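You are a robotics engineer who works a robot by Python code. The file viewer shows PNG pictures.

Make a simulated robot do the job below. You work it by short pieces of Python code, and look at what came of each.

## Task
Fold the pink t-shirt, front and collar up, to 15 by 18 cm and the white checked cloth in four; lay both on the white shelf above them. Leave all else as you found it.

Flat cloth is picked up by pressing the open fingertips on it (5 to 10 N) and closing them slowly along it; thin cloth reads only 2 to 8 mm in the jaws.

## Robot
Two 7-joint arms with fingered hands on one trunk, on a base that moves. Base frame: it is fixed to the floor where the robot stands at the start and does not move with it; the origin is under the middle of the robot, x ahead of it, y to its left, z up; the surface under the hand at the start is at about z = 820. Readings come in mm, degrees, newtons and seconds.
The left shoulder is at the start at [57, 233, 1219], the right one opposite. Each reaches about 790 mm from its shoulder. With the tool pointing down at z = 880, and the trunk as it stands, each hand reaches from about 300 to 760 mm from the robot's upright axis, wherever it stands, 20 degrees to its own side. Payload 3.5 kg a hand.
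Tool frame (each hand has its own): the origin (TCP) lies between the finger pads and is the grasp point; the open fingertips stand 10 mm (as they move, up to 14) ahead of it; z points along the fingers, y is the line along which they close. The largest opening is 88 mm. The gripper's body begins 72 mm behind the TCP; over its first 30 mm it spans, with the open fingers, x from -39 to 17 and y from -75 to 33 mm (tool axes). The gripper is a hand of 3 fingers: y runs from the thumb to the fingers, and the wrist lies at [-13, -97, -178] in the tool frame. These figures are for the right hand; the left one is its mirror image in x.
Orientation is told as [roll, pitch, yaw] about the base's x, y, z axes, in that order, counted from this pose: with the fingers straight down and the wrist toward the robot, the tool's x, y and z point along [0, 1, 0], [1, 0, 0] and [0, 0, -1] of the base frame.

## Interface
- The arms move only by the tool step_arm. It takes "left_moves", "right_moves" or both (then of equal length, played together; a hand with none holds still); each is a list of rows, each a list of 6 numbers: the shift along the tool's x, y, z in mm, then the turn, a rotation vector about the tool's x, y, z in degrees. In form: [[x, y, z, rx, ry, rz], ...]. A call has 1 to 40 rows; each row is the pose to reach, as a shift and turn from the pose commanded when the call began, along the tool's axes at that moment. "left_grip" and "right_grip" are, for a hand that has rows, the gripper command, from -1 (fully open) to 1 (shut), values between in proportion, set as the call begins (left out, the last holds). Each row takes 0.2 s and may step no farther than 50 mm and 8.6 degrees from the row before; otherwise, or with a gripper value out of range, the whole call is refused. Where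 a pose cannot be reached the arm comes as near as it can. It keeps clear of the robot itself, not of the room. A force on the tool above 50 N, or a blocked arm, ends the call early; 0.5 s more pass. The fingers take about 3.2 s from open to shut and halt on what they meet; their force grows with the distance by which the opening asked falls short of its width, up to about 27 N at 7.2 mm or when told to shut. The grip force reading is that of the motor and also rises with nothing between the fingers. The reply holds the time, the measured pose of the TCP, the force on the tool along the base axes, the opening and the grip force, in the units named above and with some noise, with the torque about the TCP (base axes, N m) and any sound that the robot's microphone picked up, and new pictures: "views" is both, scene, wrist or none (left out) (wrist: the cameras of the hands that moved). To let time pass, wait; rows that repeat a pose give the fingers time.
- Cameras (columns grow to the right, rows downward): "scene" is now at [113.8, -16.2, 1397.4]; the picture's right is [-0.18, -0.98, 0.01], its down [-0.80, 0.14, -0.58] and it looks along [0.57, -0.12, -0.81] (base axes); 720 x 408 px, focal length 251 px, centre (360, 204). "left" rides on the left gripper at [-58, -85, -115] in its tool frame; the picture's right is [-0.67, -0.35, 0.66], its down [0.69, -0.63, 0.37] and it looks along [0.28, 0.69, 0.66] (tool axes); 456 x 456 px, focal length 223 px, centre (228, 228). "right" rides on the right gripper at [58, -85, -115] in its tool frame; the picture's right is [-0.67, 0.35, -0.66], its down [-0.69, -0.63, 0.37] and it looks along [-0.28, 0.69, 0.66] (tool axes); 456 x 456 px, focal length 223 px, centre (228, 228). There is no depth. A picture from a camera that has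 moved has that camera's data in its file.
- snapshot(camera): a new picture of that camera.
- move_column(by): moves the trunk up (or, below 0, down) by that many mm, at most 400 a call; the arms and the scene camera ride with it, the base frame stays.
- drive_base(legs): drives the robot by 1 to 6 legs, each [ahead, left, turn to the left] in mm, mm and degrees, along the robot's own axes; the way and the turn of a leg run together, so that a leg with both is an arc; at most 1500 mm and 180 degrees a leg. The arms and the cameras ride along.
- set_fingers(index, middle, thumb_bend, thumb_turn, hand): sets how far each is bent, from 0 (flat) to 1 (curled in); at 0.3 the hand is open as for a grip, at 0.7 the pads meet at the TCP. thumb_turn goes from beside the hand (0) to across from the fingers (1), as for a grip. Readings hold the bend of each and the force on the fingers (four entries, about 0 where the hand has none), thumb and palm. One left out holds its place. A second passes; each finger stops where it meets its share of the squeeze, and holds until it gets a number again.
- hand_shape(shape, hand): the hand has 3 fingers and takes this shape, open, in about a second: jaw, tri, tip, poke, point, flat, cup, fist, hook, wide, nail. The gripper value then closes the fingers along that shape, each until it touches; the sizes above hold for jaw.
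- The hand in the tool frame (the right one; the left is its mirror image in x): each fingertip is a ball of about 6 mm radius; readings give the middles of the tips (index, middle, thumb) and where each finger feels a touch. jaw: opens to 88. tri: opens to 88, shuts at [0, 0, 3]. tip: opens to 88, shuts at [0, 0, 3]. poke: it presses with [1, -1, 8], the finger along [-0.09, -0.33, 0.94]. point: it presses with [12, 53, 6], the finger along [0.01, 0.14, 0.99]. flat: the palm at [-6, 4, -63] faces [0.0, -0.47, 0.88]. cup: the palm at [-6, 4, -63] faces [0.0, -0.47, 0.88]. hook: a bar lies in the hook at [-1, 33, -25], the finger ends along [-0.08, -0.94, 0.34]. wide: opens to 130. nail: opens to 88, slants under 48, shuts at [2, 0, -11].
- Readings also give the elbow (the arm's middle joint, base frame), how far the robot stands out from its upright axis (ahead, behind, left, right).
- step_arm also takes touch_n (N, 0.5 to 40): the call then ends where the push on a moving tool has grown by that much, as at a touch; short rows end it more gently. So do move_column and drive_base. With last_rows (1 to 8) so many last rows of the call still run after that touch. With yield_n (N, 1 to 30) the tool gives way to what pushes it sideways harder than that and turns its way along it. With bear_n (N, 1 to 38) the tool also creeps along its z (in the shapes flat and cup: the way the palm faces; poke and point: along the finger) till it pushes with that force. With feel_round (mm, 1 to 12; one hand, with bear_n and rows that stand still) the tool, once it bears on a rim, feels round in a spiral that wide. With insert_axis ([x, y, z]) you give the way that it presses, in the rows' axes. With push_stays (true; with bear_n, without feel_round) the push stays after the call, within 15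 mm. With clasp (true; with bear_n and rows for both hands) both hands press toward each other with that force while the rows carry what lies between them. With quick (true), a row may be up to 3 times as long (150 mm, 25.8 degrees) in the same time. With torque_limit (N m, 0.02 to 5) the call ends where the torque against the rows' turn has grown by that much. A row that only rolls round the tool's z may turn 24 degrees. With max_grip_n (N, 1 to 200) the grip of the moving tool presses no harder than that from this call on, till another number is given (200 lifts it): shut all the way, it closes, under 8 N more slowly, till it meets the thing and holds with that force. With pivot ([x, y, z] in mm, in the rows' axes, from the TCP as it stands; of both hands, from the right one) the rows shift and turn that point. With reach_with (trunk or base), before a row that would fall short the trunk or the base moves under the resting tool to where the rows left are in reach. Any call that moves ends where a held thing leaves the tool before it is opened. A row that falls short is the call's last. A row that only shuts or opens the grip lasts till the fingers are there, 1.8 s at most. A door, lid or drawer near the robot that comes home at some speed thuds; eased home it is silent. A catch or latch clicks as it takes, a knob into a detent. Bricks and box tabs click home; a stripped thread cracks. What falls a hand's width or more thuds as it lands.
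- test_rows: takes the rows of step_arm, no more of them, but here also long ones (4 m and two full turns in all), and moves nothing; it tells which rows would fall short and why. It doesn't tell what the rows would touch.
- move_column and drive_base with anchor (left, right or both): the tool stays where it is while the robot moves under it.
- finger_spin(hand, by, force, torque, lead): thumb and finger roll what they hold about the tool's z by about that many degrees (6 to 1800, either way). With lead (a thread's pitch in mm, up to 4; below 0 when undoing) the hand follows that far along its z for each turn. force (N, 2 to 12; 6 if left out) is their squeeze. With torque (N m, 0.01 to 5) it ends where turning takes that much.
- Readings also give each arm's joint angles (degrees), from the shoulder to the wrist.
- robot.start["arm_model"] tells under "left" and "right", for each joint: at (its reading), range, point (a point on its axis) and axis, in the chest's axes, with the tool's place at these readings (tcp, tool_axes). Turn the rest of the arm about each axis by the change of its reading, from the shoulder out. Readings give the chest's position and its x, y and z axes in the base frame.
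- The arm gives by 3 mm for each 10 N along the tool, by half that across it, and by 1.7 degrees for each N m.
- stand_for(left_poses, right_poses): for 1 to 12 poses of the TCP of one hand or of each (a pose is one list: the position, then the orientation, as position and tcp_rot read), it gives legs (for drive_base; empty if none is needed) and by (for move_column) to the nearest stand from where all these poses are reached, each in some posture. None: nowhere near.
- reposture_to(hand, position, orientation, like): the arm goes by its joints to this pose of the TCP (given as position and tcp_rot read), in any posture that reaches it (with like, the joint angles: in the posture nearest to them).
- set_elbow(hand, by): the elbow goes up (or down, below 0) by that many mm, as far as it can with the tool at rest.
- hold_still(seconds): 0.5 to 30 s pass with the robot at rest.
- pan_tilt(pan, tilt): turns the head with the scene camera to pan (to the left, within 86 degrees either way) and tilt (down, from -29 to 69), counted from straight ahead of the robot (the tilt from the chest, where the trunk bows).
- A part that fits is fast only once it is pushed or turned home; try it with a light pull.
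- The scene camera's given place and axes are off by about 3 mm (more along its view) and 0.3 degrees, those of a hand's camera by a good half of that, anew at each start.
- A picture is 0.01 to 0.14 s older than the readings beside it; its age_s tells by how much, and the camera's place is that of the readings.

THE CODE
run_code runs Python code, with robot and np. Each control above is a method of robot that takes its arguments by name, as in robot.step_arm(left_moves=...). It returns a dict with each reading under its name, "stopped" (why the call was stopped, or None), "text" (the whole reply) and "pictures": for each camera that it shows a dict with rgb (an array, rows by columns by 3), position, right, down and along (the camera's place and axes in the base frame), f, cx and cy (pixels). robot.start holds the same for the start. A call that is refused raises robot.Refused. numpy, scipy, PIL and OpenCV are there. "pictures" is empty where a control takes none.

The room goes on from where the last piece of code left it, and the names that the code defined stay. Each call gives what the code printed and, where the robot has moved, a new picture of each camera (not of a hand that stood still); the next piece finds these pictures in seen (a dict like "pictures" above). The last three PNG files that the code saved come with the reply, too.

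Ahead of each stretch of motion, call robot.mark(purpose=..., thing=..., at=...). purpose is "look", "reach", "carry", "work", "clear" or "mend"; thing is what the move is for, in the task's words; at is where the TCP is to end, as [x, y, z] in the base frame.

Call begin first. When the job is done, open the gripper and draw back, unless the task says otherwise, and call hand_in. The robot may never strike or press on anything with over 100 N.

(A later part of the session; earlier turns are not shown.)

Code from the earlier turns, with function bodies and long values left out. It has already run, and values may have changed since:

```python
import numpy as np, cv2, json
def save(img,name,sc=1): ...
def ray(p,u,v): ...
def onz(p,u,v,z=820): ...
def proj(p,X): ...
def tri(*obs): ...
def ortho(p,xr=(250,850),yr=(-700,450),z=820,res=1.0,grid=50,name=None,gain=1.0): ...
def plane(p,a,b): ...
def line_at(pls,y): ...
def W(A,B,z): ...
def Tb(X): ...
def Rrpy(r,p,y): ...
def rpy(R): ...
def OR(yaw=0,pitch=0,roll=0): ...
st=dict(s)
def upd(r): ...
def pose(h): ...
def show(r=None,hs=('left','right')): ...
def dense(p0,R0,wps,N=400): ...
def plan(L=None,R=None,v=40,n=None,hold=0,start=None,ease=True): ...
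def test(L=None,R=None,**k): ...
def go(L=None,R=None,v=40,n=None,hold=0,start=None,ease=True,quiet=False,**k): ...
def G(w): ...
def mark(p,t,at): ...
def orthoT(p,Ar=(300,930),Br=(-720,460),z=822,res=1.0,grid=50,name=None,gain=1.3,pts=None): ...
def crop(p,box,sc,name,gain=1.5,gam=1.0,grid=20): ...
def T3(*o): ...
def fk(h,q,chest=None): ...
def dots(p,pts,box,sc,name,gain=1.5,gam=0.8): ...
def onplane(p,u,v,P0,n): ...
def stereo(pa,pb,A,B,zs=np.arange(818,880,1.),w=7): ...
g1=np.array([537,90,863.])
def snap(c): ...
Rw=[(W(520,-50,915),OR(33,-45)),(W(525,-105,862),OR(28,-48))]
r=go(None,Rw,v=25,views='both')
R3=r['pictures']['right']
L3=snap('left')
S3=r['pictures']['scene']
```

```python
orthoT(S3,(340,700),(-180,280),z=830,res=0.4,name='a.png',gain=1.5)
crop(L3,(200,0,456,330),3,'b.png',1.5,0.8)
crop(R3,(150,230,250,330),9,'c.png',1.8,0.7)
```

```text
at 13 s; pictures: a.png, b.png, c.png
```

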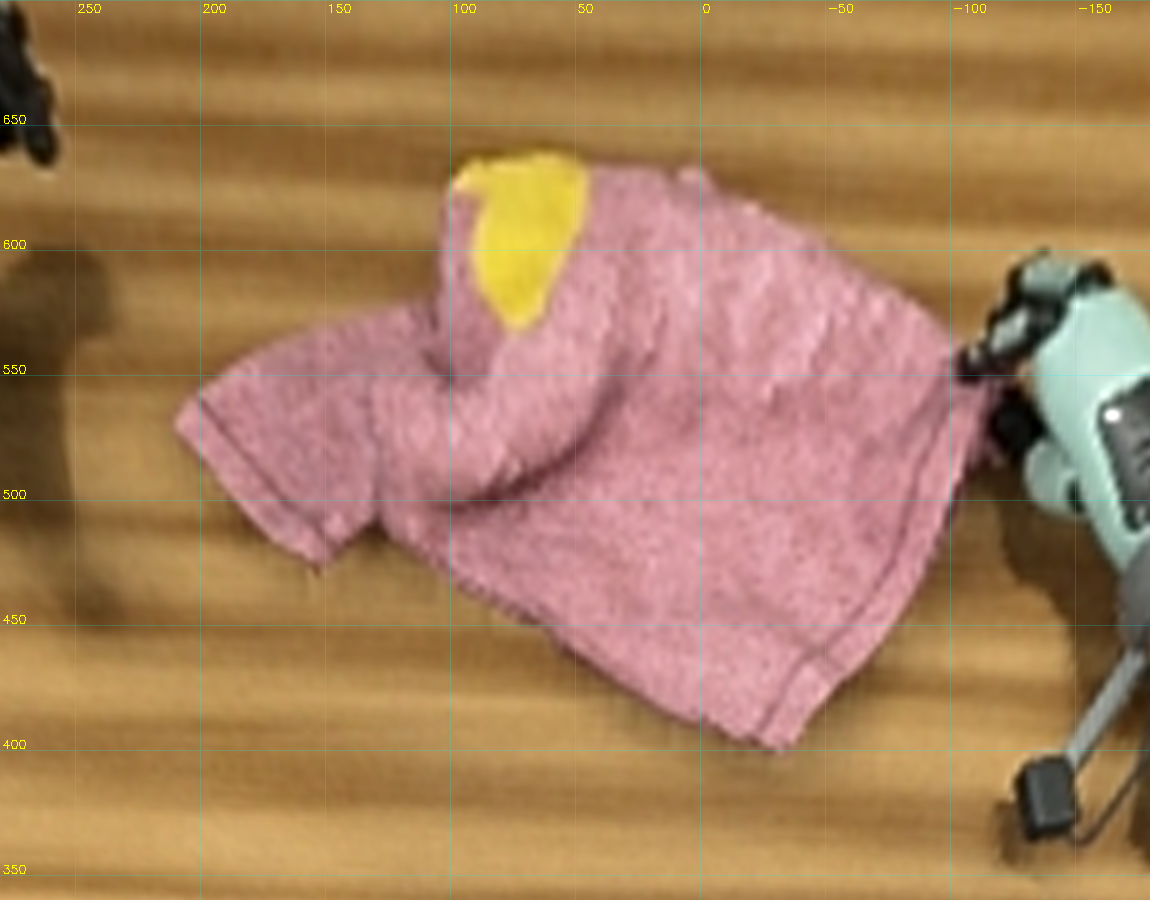

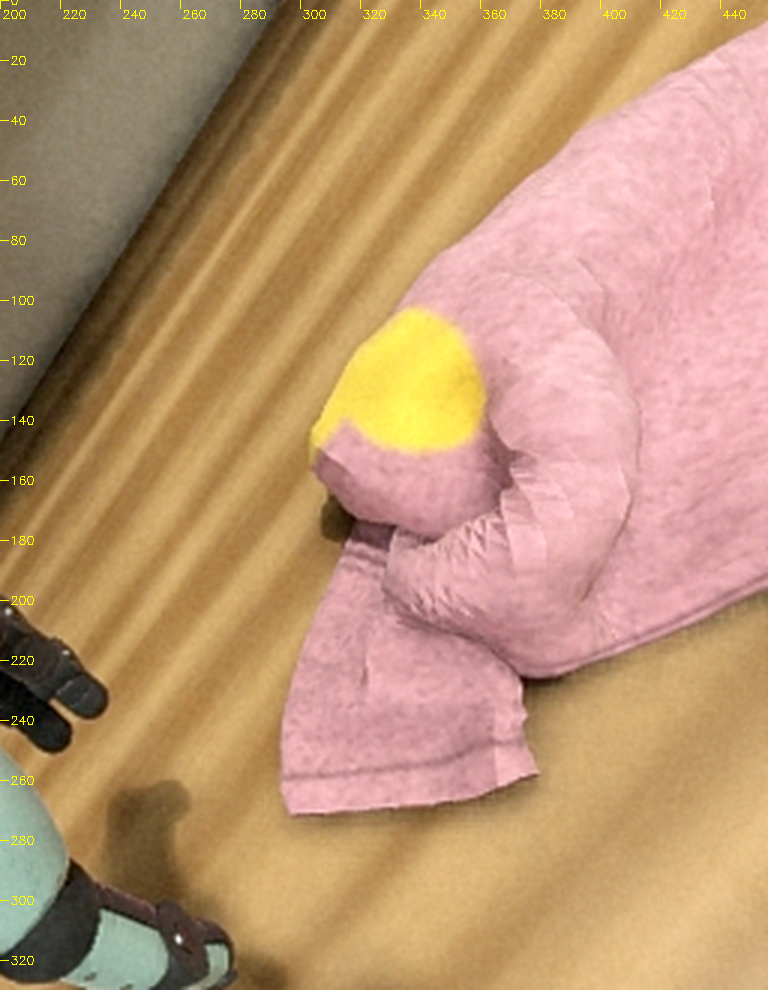

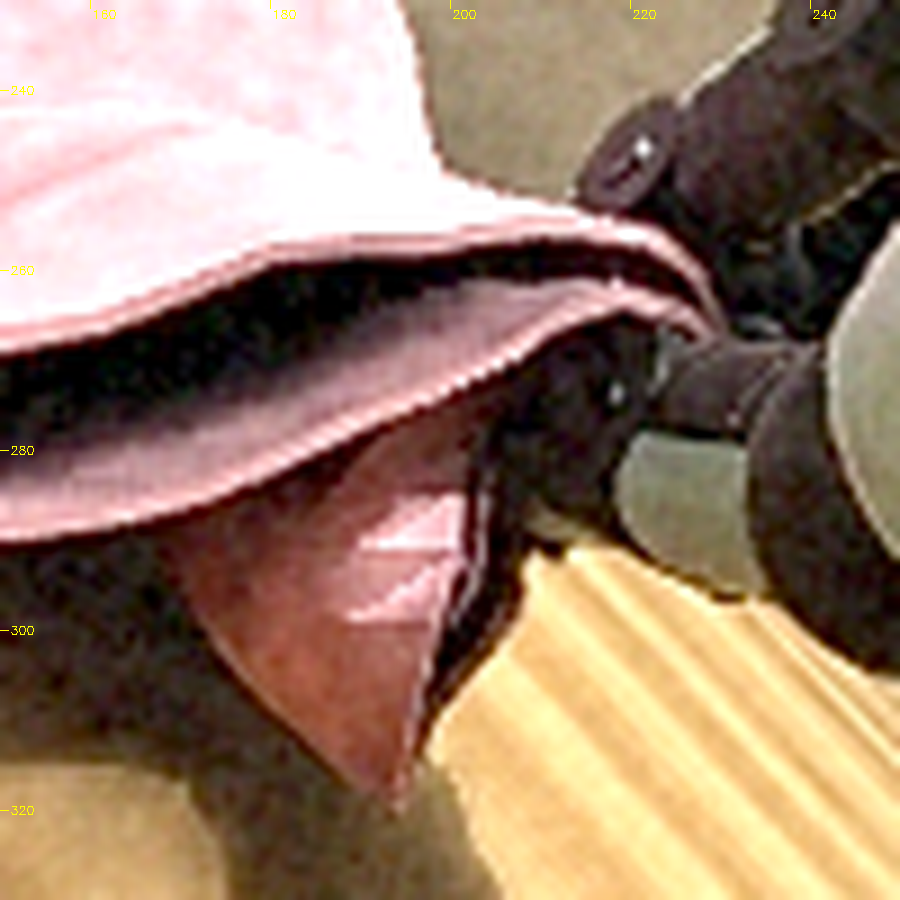

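```python
p,R=pose('right');pT=Tb(p)
mark('mend','pink t-shirt: free the sleeve from the grip',W(519,-115,866))
r=go(None,[(W(519,-115,867),OR(40,-50))],n=5,hold=1,right_grip=G(20),views='both')
R4=r['pictures']['right'];S4=r['pictures']['scene']
crop(R4,(120,200,280,340),6,'a.png',1.8,0.7);crop(S4,(260,140,450,270),6,'c.png')
```

```text
t 14.6 stopped: None
right T [ 519.4 -114.6  867.7] rpy [  0.2 -50.3  39.7] F [0.1, 0.3, -1.1] w 21.2 gf 0.1 ff [0.0, 0.0, 0.0, 0.0, 0.1, 0.0] elb [ 138.  -409.9  960. ] q [  9.  40. -28. 101.  -3.   4.  38.]
at 15 s; pictures: scene, right, a.png, c.png
```

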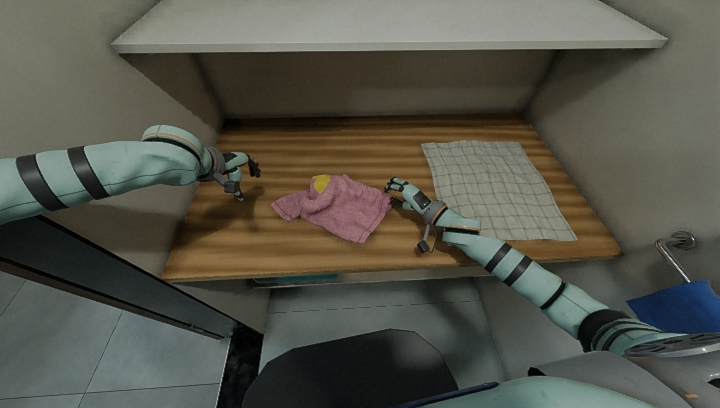

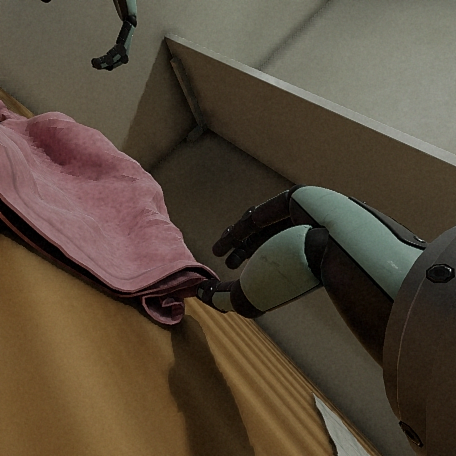

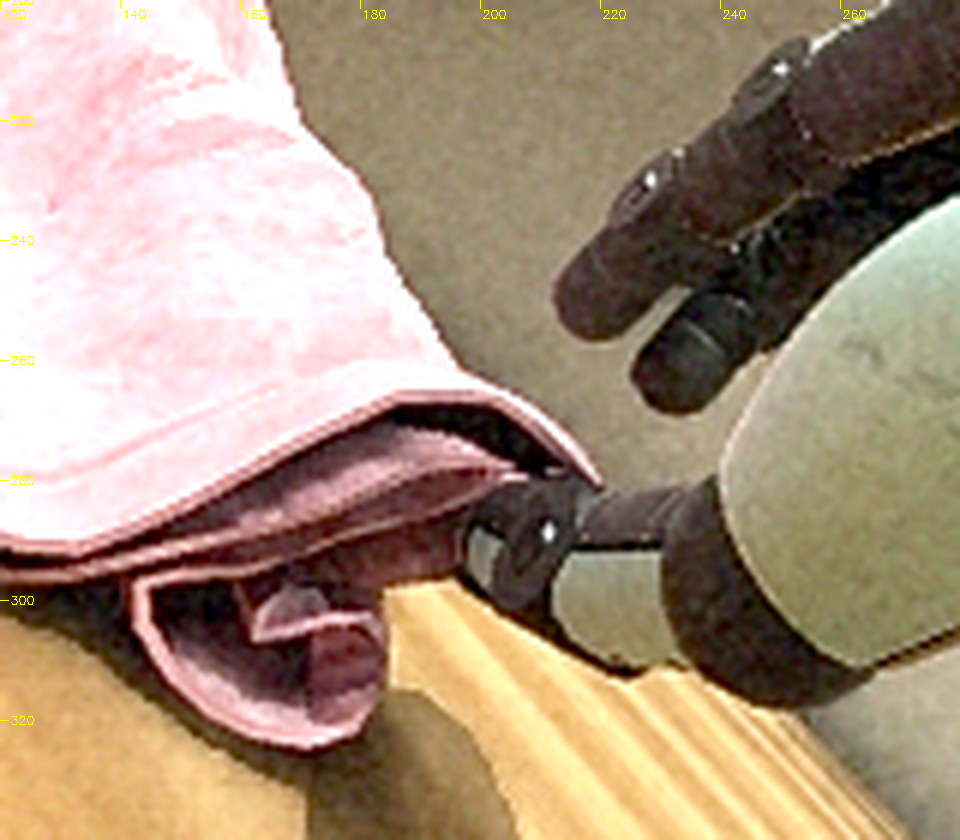

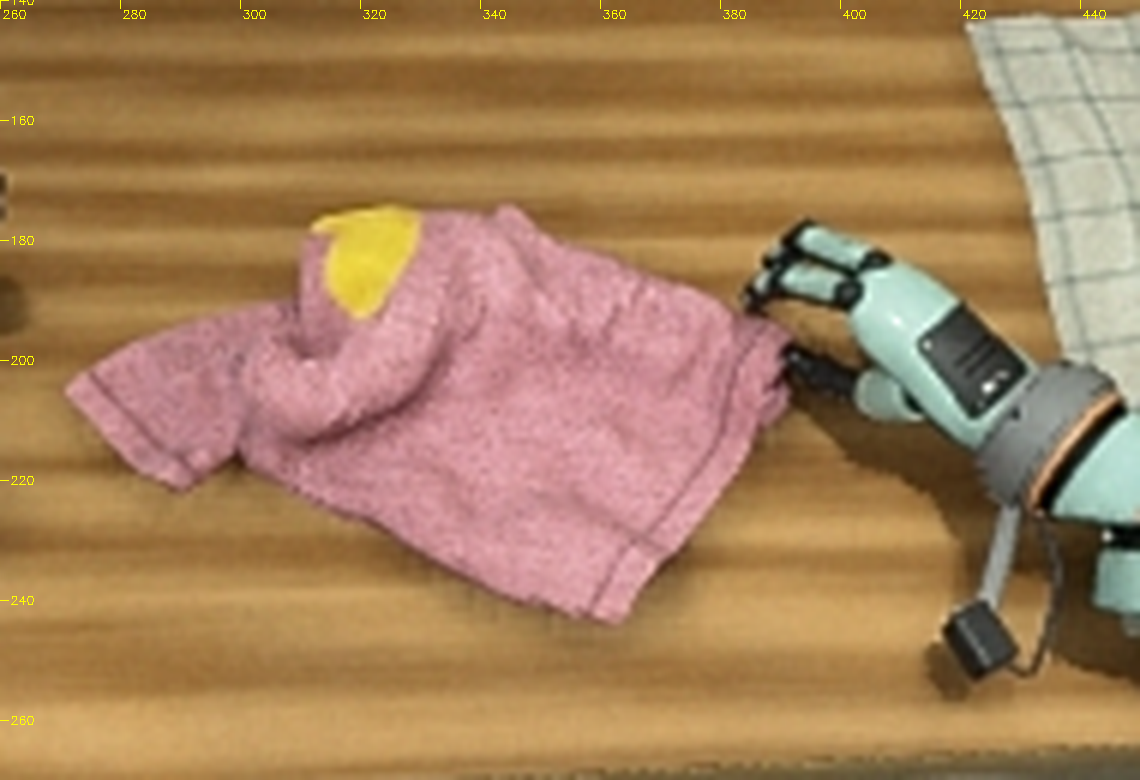

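```python
p,R=pose('right')
tips=np.array(st['right_fingertips'])@R.T+p;print(Tb(tips),proj(R4,tips))
for uv in [(220,281),(205,278),(188,266),(143,297),(170,324),(184,305),(162,306),(195,296)]:
    o,dv=ray(R4,*uv)
    print(uv,[ (z,np.round(Tb(onz(R4,*uv,z))[:2]).tolist(),np.round((onz(R4,*uv,z)-p)@R).tolist()) for z in(825,840,850,858,864)])
ims=[snap('scene') for i in range(6)]
S4a=dict(ims[0]);S4a['rgb']=np.mean([i['rgb'] for i in ims],0).astype(np.uint8)
crop(S4a,(365,175,415,225),18,'a.png',1.6,0.8,grid=5)
```

```text
[[ 525.9 -102.   877.7]
 [ 535.8 -113.   877.9]
 [ 512.3 -120.4  853.6]] [[217.2 248.6]
 [230.7 261.2]
 [205.1 289.2]]
(220, 281) [(825, [970.0, 2.0], [-199.0, 236.0, 350.0]), (840, [793.0, -47.0], [-123.0, 141.0, 213.0]), (850, [675.0, -79.0], [-73.0, 78.0, 121.0]), (858, [581.0, -105.0], [-32.0, 27.0, 47.0]), (864, [511.0, -124.0], [-2.0, -11.0, -8.0])]
(205, 278) [(825, [781.0, -25.0], [-99.0, 132.0, 226.0]), (840, [660.0, -65.0], [-52.0, 68.0, 125.0]), (850, [580.0, -92.0], [-22.0, 25.0, 58.0]), (858, [515.0, -114.0], [3.0, -9.0, 4.0]), (864, [467.0, -130.0], [21.0, -35.0, -36.0])]
(188, 266) [(825, [726.0, -6.0], [-49.0, 113.0, 203.0]), (840, [622.0, -52.0], [-18.0, 54.0, 109.0]), (850, [552.0, -83.0], [3.0, 15.0, 46.0]), (858, [496.0, -108.0], [20.0, -16.0, -4.0]), (864, [455.0, -126.0], [33.0, -39.0, -42.0])]
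(143, 297) [(825, [501.0, -98.0], [24.0, -35.0, 24.0]), (840, [463.0, -117.0], [34.0, -50.0, -17.0]), (850, [438.0, -130.0], [41.0, -60.0, -44.0]), (858, [418.0, -140.0], [46.0, -68.0, -66.0]), (864, [403.0, -147.0], [50.0, -74.0, -83.0])]
(170, 324) [(825, [509.0, -120.0], [3.0, -41.0, 18.0]), (840, [468.0, -133.0], [19.0, -54.0, -21.0]), (850, [442.0, -141.0], [30.0, -63.0, -48.0]), (858, [420.0, -148.0], [38.0, -70.0, -69.0]), (864, [404.0, -153.0], [45.0, -75.0, -84.0])]
(184, 305) [(825, [558.0, -103.0], [-15.0, -9.0, 56.0]), (840, [503.0, -120.0], [6.0, -32.0, 5.0]), (850, [467.0, -132.0], [20.0, -47.0, -29.0]), (858, [437.0, -141.0], [32.0, -59.0, -55.0]), (864, [416.0, -148.0], [40.0, -68.0, -76.0])]
(162, 306) [(825, [516.0, -105.0], [9.0, -30.0, 30.0]), (840, [474.0, -122.0], [23.0, -47.0, -13.0]), (850, [446.0, -133.0], [33.0, -57.0, -41.0]), (858, [423.0, -142.0], [40.0, -66.0, -64.0]), (864, [406.0, -149.0], [46.0, -73.0, -81.0])]
(195, 296) [(825, [612.0, -87.0], [-39.0, 24.0, 95.0]), (840, [541.0, -109.0], [-10.0, -8.0, 33.0]), (850, [494.0, -124.0], [9.0, -30.0, -8.0]), (858, [456.0, -136.0], [24.0, -47.0, -42.0]), (864, [428.0, -145.0], [35.0, -60.0, -66.0])]
at 15 s; pictures: a.png
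```

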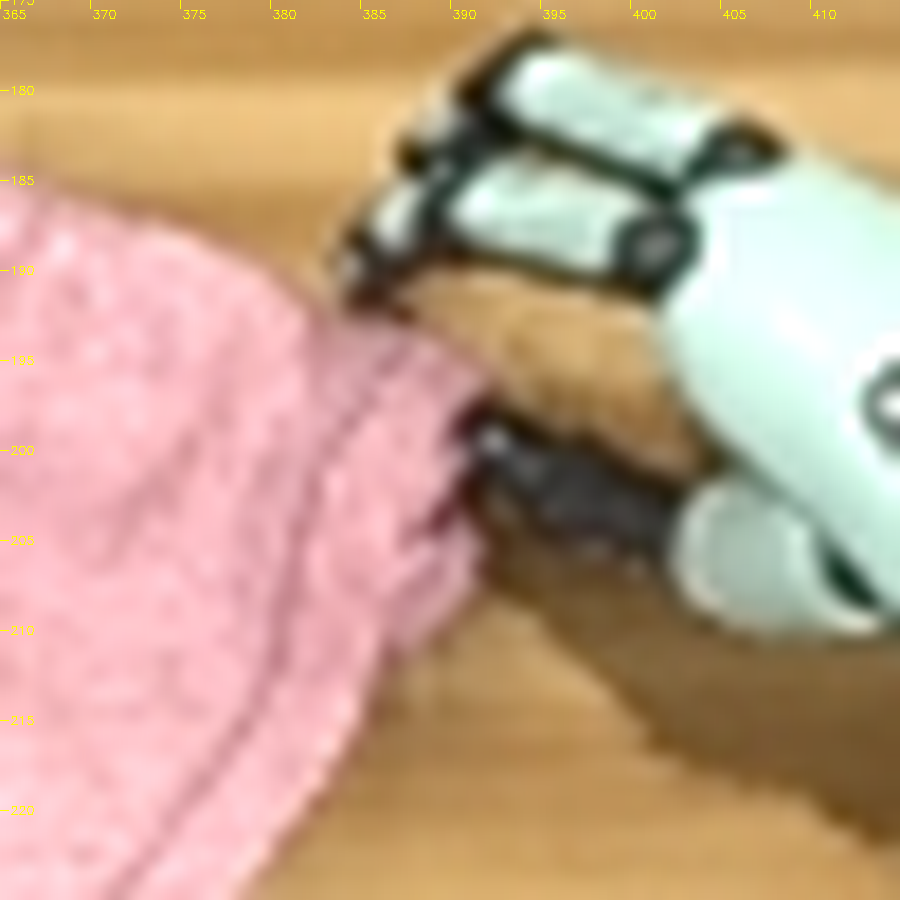

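```python
r=go(None,[(W(519,-115,881),OR(46,-54))],n=4,views='both')
R4=r['pictures']['right'];S4=r['pictures']['scene']
crop(R4,(120,220,280,360),6,'a.png',1.8,0.7);crop(S4,(355,165,425,225),14,'c.png',grid=5)
```

```text
t 15.7 stopped: None
right T [ 518.3 -115.9  880.4] rpy [ -0.1 -54.   45.9] F [-0.8, -0.6, -0.7] w 21.4 gf 0.0 ff [0.0, 0.0, 0.0, 0.0, 0.1, 0.1] elb [ 151.6 -422.4  974. ] q [ 12.  44. -30.  98.  -4.  15.  37.]
at 16 s; pictures: scene, right, a.png, c.png
```

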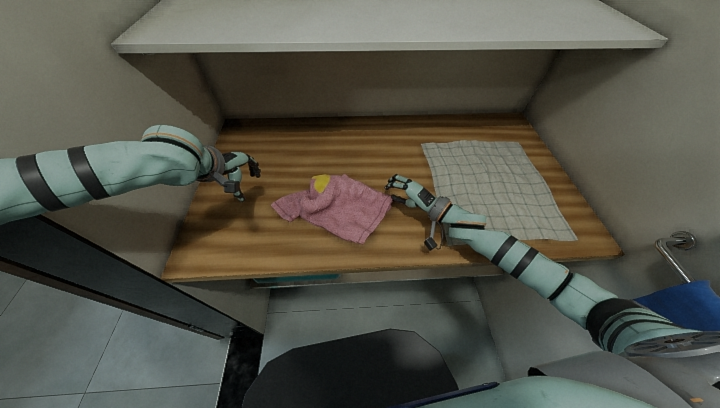

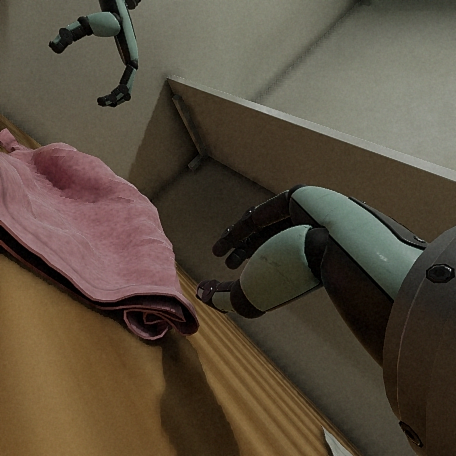

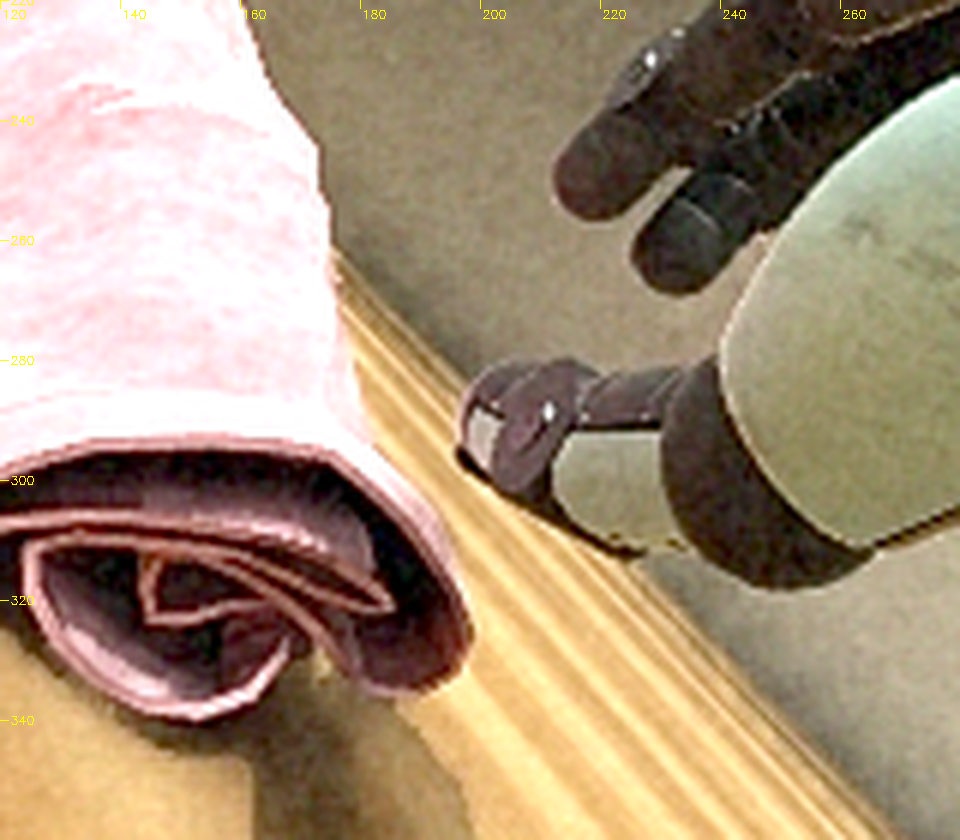

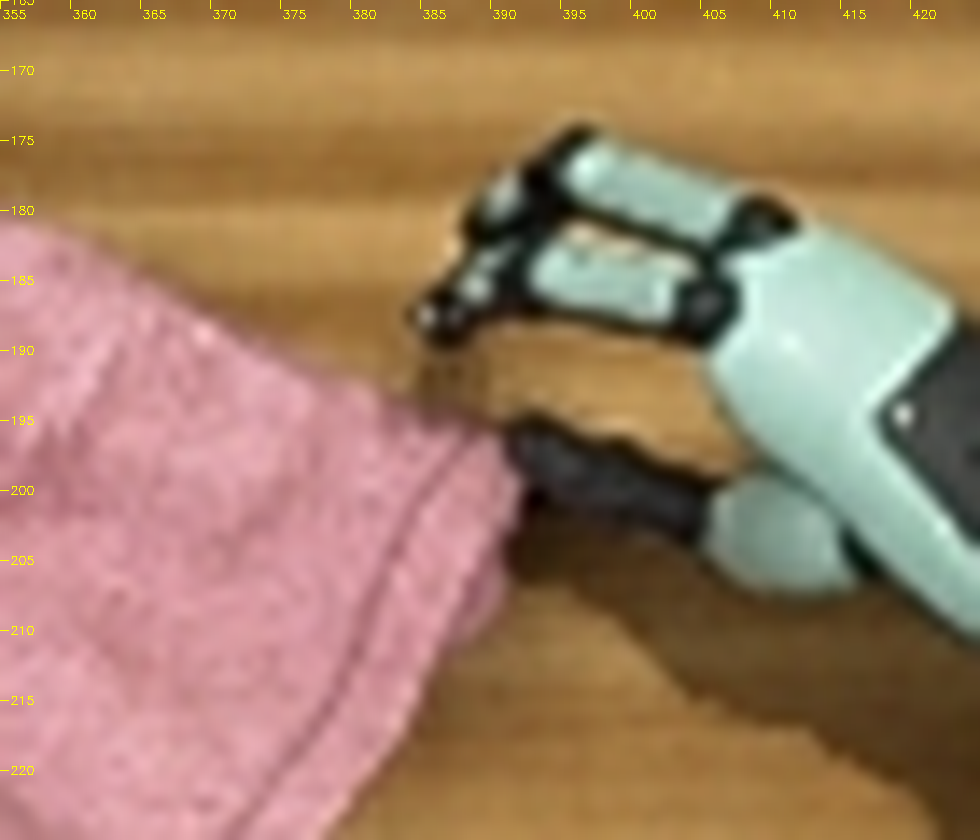

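```python
def ps(A,B,z,yaw=0,pitch=0,roll=0): return [float(round(x,1)) for x in list(W(A,B,z))+list(rpy(OR(yaw,pitch,roll)))]
Lp=[ps(520,185,829,-45),ps(450,140,1230,-16,-30),ps(740,110,860,-16,-20),ps(530,110,850,-16)]
Rp=[ps(412,-25,829,5),ps(430,-130,1160,30,-30),ps(690,-160,845,30,-20),ps(600,-160,840,30)]
print(robot.stand_for(left_poses=Lp,right_poses=Rp)['text'])
for uv in [(390,329),(345,338),(420,332),(260,380)]:
    print(uv,[np.round(Tb(onz(S4,*uv,z))) for z in(200,300,400)])
for uv in [(250,281),(500,267),(500,275),(250,288)]:
    print(uv,[np.round(Tb(onz(S4,*uv,z))) for z in(760,700,640)])
S4=snap('scene')
orthoT(S4,(340,700),(-180,280),z=828,res=0.4,name='a.png',gain=1.5)
L4=snap('left')
orthoT(L4,(420,660),(40,280),z=828,res=0.3,name='b.png',gain=1.6)
print(T3((L4,296,272),(S4,271,205.5)),T3((L4,379,258),(S4,290,222)))
```

```text
legs: [[0.0, -75.0, 0.0]]
by: -200.0
(390, 329) [array([ 300., -162.,  200.]), array([ 285., -149.,  300.]), array([ 269., -135.,  400.])]
(345, 338) [array([277.,  33., 200.]), array([264.,  30., 300.]), array([250.,  28., 400.])]
(420, 332) [array([ 280., -290.,  200.]), array([ 267., -266.,  300.]), array([ 253., -242.,  400.])]
(260, 380) [array([152., 367., 200.]), array([149., 336., 300.]), array([146., 306., 400.])]
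(250, 281) [array([346., 255., 760.]), array([367., 279., 700.]), array([389., 303., 640.])]
(500, 267) [array([ 345., -401.,  760.]), array([ 367., -439.,  700.]), array([ 388., -477.,  640.])]
(500, 275) [array([ 324., -393.,  760.]), array([ 343., -430.,  700.]), array([ 363., -467.,  640.])]
(250, 288) [array([328., 251., 760.]), array([348., 275., 700.]), array([368., 299., 640.])]
(array([535.8, 213.4, 820. ]), [0.9, 0.9]) (array([474.1, 154. , 826. ]), [1.6, 1.6])
at 16 s; pictures: scene, a.png, b.png
```

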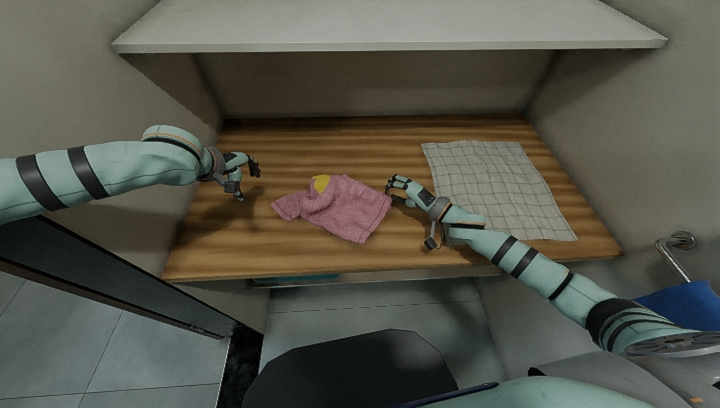

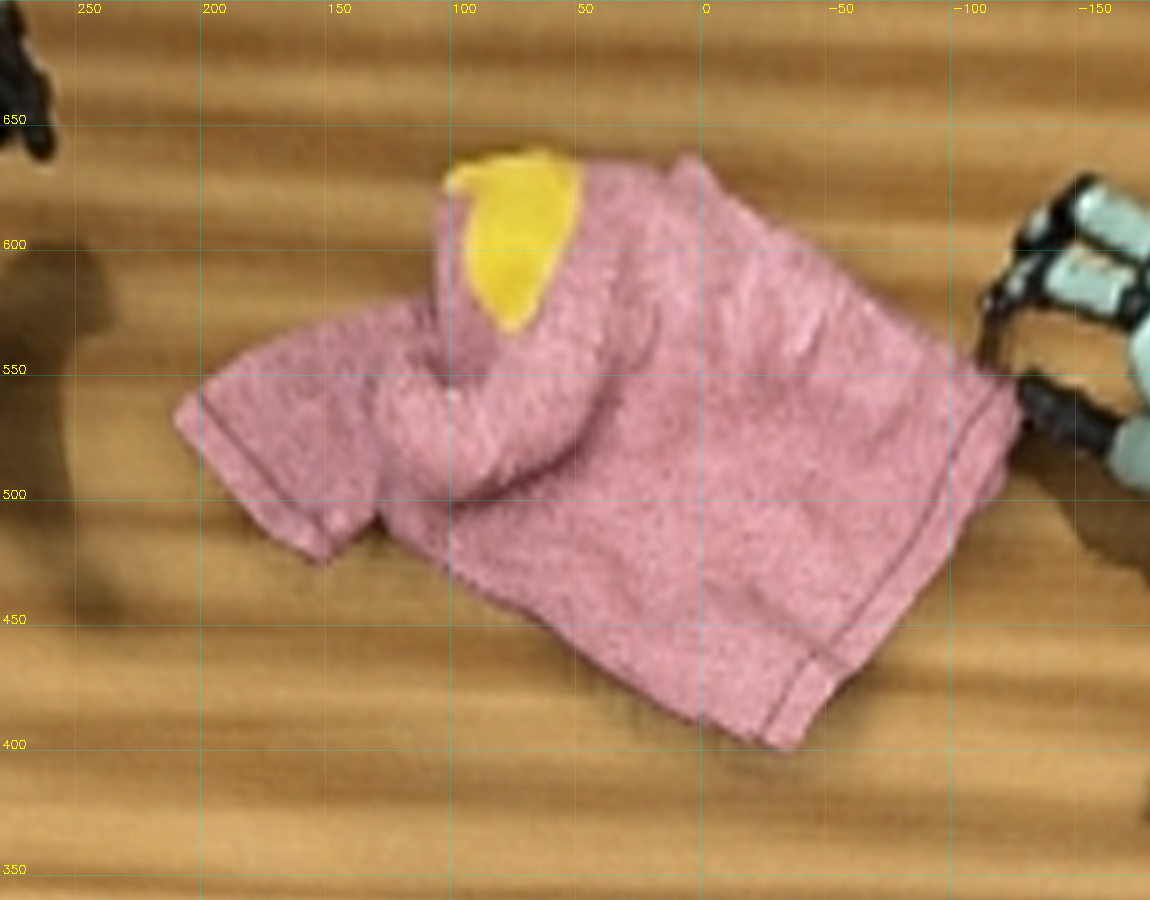

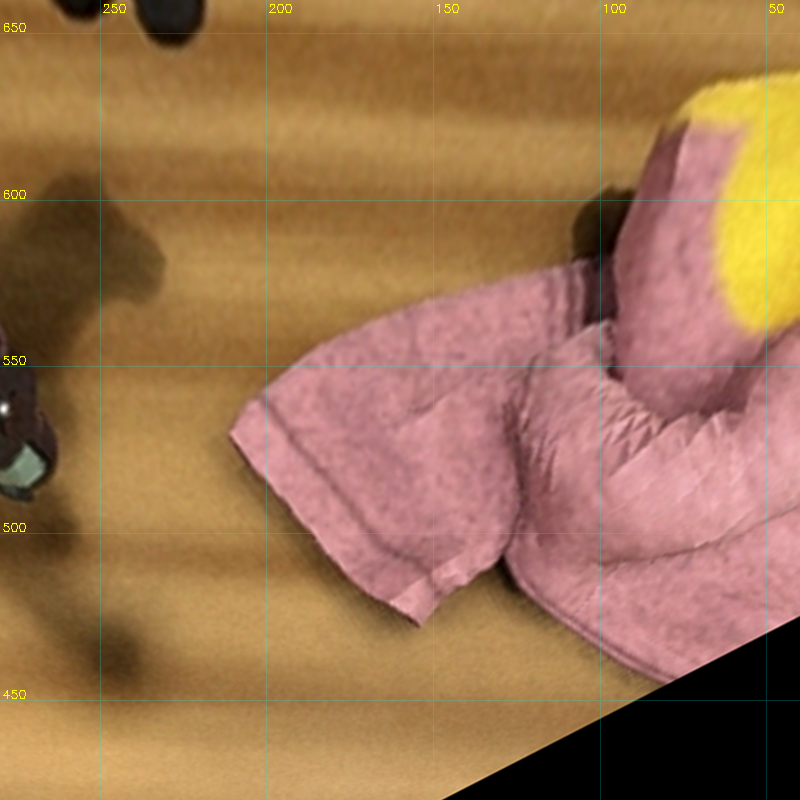

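```python
show()
gl=np.array([524,188.]);gr=np.array([420,-24.])
Lw=[(W(512,200,905),OR(-30)),(W(*gl,852),OR(-42))]
Rw=[(W(470,-75,905),OR(20,-30)),(W(*gr,852),OR(-12))]
test(Lw,Rw)
```

```text
left T [499.1 225.1 951. ] rpy [ -0.   -0.1 -15. ] F [0.6, -1.1, -1.0] w 62.1 gf 0.0 ff [0.1, 0.0, 0.0, 0.0, 0.0, 0.0] elb [ 223.1  472.8 1202. ] q [ 76.  65. -79. 110.  70. -59.  70.]
right T [ 518.3 -115.9  880.4] rpy [ -0.1 -54.   45.9] F [-0.8, -0.6, -0.7] w 21.4 gf 0.0 ff [0.0, 0.0, 0.0, 0.0, 0.1, 0.1] elb [ 151.6 -422.4  974. ] q [ 12.  44. -30.  98.  -4.  15.  37.]
every row is in reach
left fingertips at the last pose, as now bent (base frame): [[561.0, 98.0, 848.0], [572.0, 106.0, 849.0], [518.0, 154.0, 849.0]]
right fingertips at the last pose, as now bent (base frame): [[431.0, -72.0, 848.0], [427.0, -85.0, 849.0], [398.0, -66.0, 850.0]]
at 16 s; pictures: scene
```

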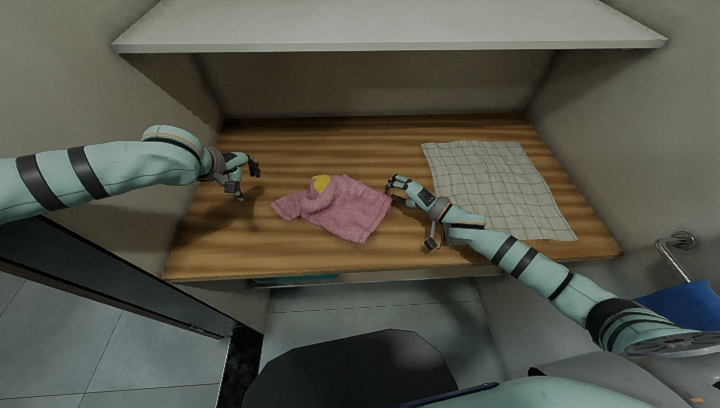

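```python
mark('reach','pink t-shirt: sleeve and hem corner',W(*gr,830))
r=go(Lw,Rw,v=38,left_grip=G(32),right_grip=G(32),views='both')
P=r['pictures'];L5,R5,S5=P['left'],P['right'],P['scene']
def tipsT(h):
    p,R=pose(h);return Tb(np.array(st[h+'_fingertips'])@R.T+p)
print(tipsT('left'),tipsT('right'))
orthoT(L5,(450,610),(110,270),z=828,res=0.2,name='a.png',gain=1.6,pts=tipsT('left'),grid=20)
orthoT(R5,(350,510),(-100,60),z=828,res=0.2,name='b.png',gain=1.6,pts=tipsT('right'),grid=20)
```

```text
t 18.9 stopped: None
left T [524.  188.8 852.1] rpy [ -0.2   0.1 -42.1] F [-1.0, -0.2, 1.2] w 32.9 gf 0.0 ff [0.1, 0.0, 0.0, 0.0, 0.0, 0.1] elb [ 255.1  431.2 1145. ] q [ 70.  51. -84.  87.  85. -36.  16.]
right T [419.7 -23.3 852.4] rpy [ -0.1  -0.2 -11.8] F [0.2, -0.5, -1.1] w 31.7 gf 0.2 ff [0.0, 0.1, 0.0, 0.0, 0.1, 0.0] elb [ 137.7 -198.5  904. ] q [  15.   -1.  -32.  114.   16. -122.   88.]
[[536.4 170.4 849.3]
 [545.8 180.9 848.1]
 [506.5 204.5 849.7]] [[442.2 -23.5 848.2]
 [440.1 -36.6 849.4]
 [397.1 -18.9 850.1]]
at 19 s; pictures: scene, right, left, a.png, b.png
```

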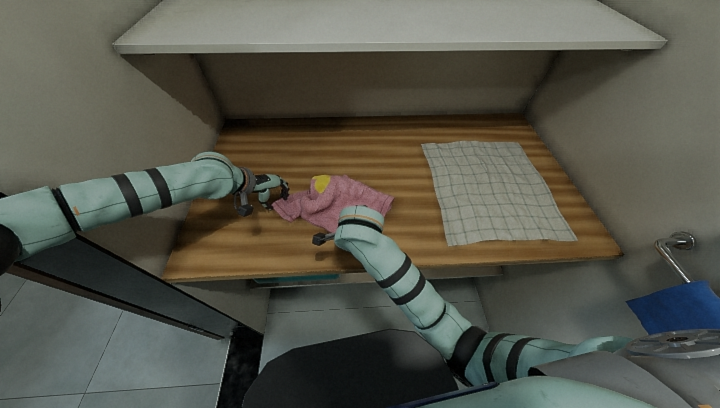

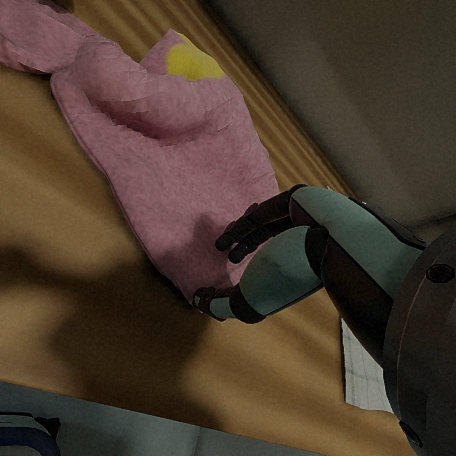

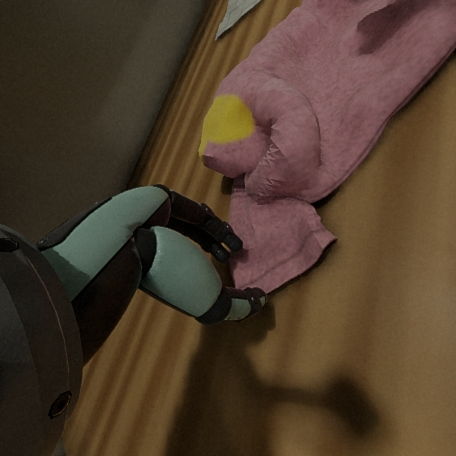

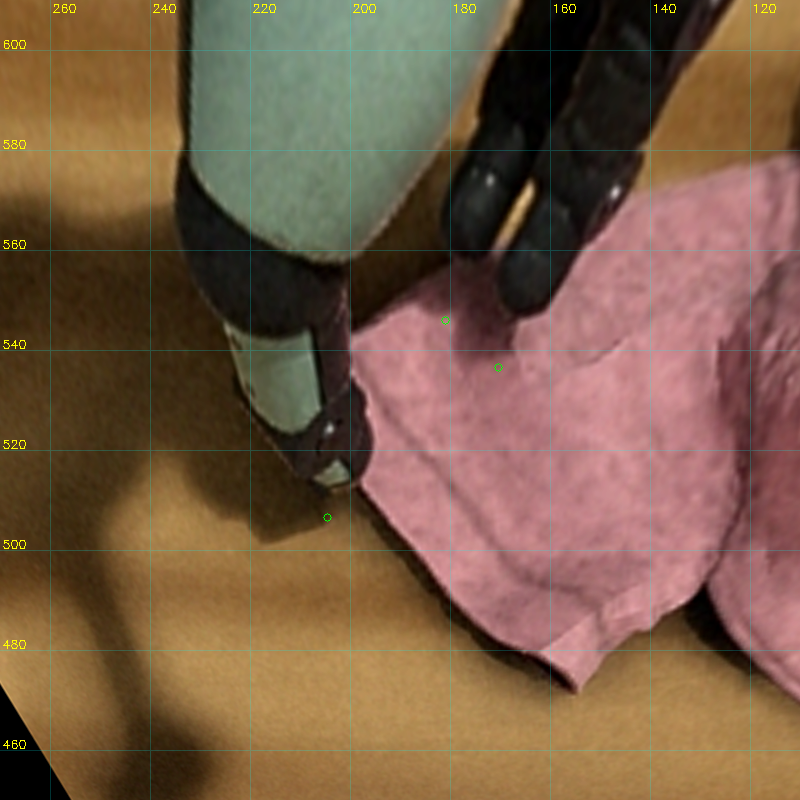

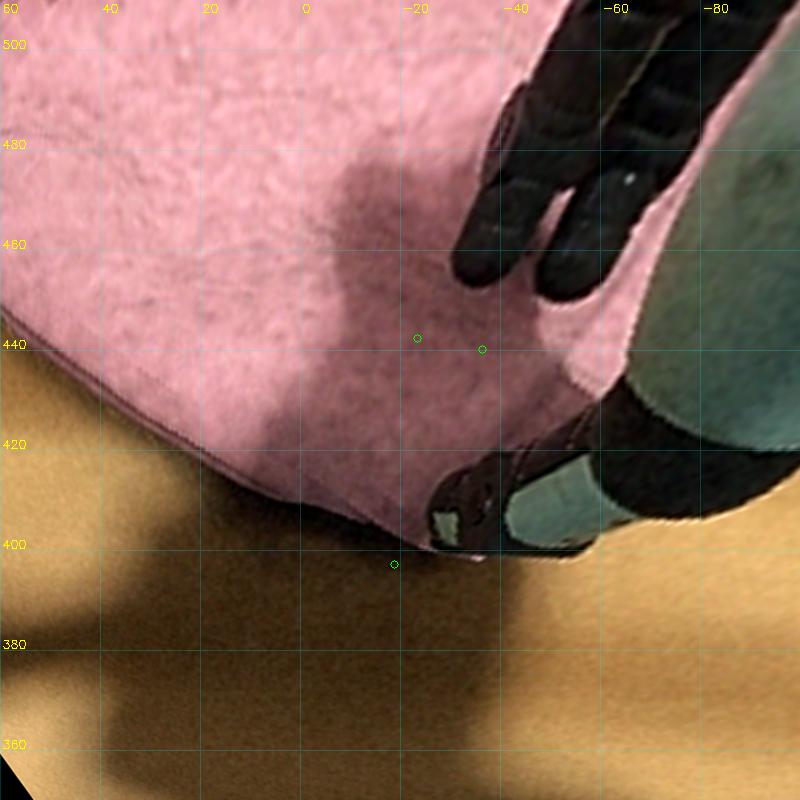

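```python
r=go([(W(524,188.5,834),OR(-42))],[(W(418,-23,834),OR(-12))],n=3,views='none')
Z=[[0,0,0,0,0,0]]
r=upd(robot.step_arm(left_moves=Z*4,right_moves=Z*4,bear_n=6,views='wrist'));show(r)
print(tipsT('left'),tipsT('right'));print(r['text'][:300])
P=r['pictures']
crop(P['left'],(180,180,350,350),5,'a.png',1.8,0.7);crop(P['right'],(120,180,290,350),5,'b.png',1.8,0.7)
```

```text
t 19.8 stopped: None
left T [524.1 188.3 833.3] rpy [ -0.1  -0.3 -42.1] F [-0.9, 0.6, 1.5] w 32.9 gf 0.0 ff [0.0, 0.1, 0.1, 0.0, 0.1, 0.0] elb [ 255.6  427.2 1133. ] q [ 68.  49. -84.  85.  84. -34.  15.]
right T [418.  -23.1 833.3] rpy [  0.1   0.2 -11.9] F [0.7, 0.1, -1.1] w 31.7 gf 0.2 ff [0.1, 0.0, 0.1, 0.0, 0.0, 0.0] elb [ 145.  -217.8  904. ] q [  16.    3.  -35.  112.   18. -120.   93.]
t 20.8 stopped: None
left T [523.9 188.1 831.3] rpy [  0.   -0.4 -42.1] F [0.2, 0.0, 4.4] w 33.1 gf 0.2 ff [0.1, 0.1, 0.0, 0.0, 0.0, 0.0] elb [ 255.7  426.2 1131. ] q [ 68.  49. -84.  85.  83. -33.  15.]
right T [417.8 -23.1 831.2] rpy [  0.2  -0.1 -11.8] F [1.9, 0.6, 6.1] w 32.4 gf 0.1 ff [0.0, 0.1, 0.0, 0.1, 0.0, 0.0] elb [ 145.3 -220.8  904. ] q [  16.    3.  -36.  111.   18. -119.   93.]
[[536.3 169.6 828.7]
 [545.7 180.2 827.6]
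 [506.4 203.7 828.7]] [[440.7 -22.6 828.5]
 [438.3 -36.4 828.1]
 [395.3 -18.7 829. ]]
time_s: 20.8
left_position: [542.0, 126.6, 831.3]
left_tcp_rot: [0.0, -0.4, -48.7]
left_contact_force: [0.2, 0.0, 4.4]
left_mean force: [-0.39, -0.13, 2.59]
left_wrist_torque: [0.06, 0.02, 0.1]
left_width: 33.1
left_grasp_force: 0.2
left_shape: jaw
left_bend: [0.56, 0.55, 0.54, 1.0]
left_finger forc
at 21 s; pictures: scene, right, left, a.png, b.png
```

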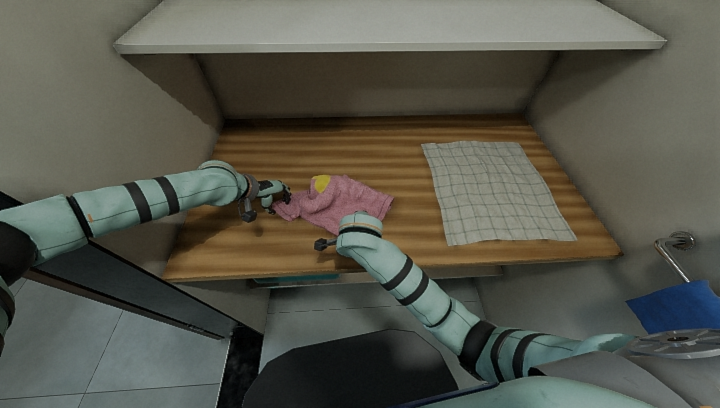

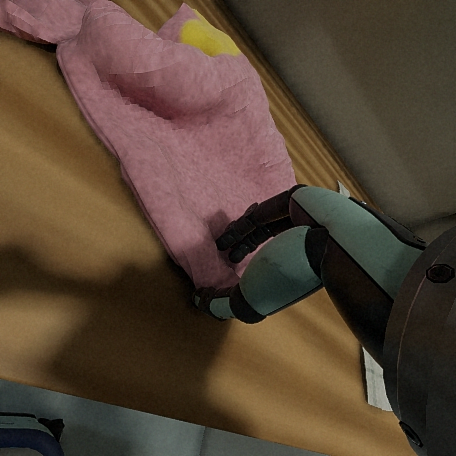

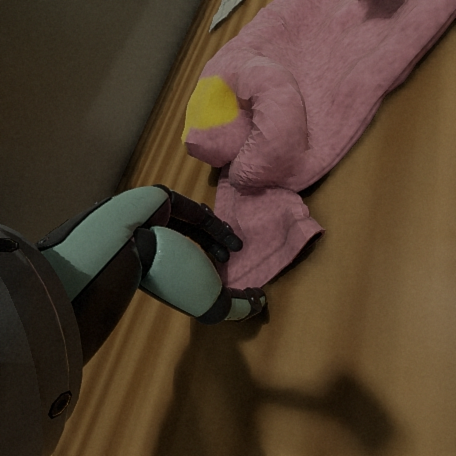

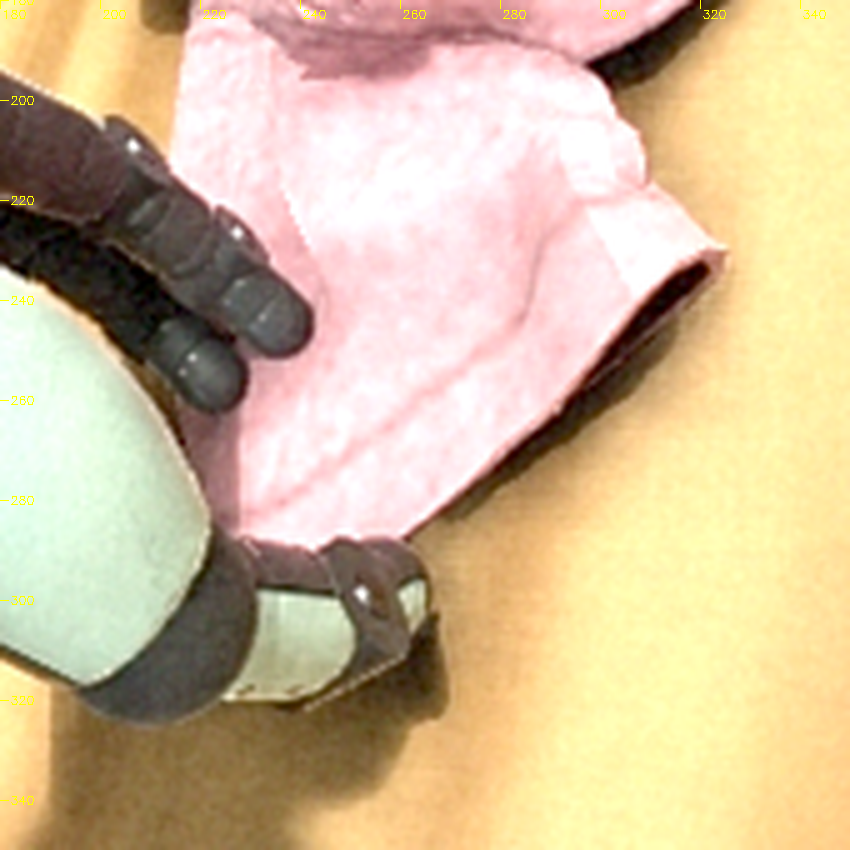

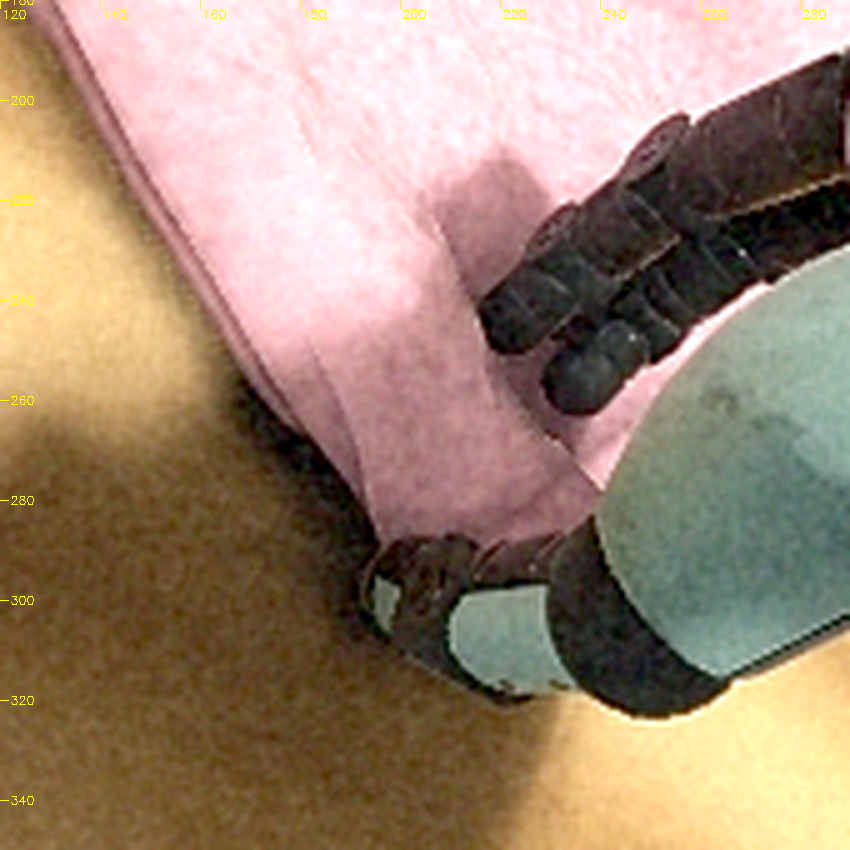

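```python
r=upd(robot.step_arm(left_moves=Z*7,right_moves=Z*7,bear_n=6,left_grip=1,right_grip=1,views='wrist'));show(r)
print(st['left_fingertips'],st['right_fingertips'])
P=r['pictures']
crop(P['left'],(180,180,350,350),5,'a.png',1.8,0.7);crop(P['right'],(120,180,290,350),5,'b.png',1.8,0.7)
```

```text
t 24.6 stopped: None
left T [523.6 188.3 831.2] rpy [  0.   -0.4 -42.1] F [-0.7, -0.4, 6.3] w 0.0 gf 27.0 ff [0.0, 0.0, 0.0, 0.1, 0.0, 0.0] elb [ 255.7  426.2 1131. ] q [ 68.  49. -84.  85.  83. -34.  15.]
right T [417.8 -23.1 831.4] rpy [  0.2   0.1 -11.9] F [1.4, 0.4, 6.6] w 0.0 gf 26.8 ff [0.0, 0.0, 0.0, 0.0, 0.0, 0.0] elb [ 145.1 -218.8  904. ] q [  16.    3.  -35.  111.   18. -119.   93.]
[[-4.7, 1.4, 2.4], [8.3, 1.4, 3.2], [0.0, -8.8, 2.5]] [[6.1, 2.9, 4.1], [-10.2, 4.6, 2.7], [-0.2, -8.1, 3.9]]
at 25 s; pictures: scene, right, left, a.png, b.png
```

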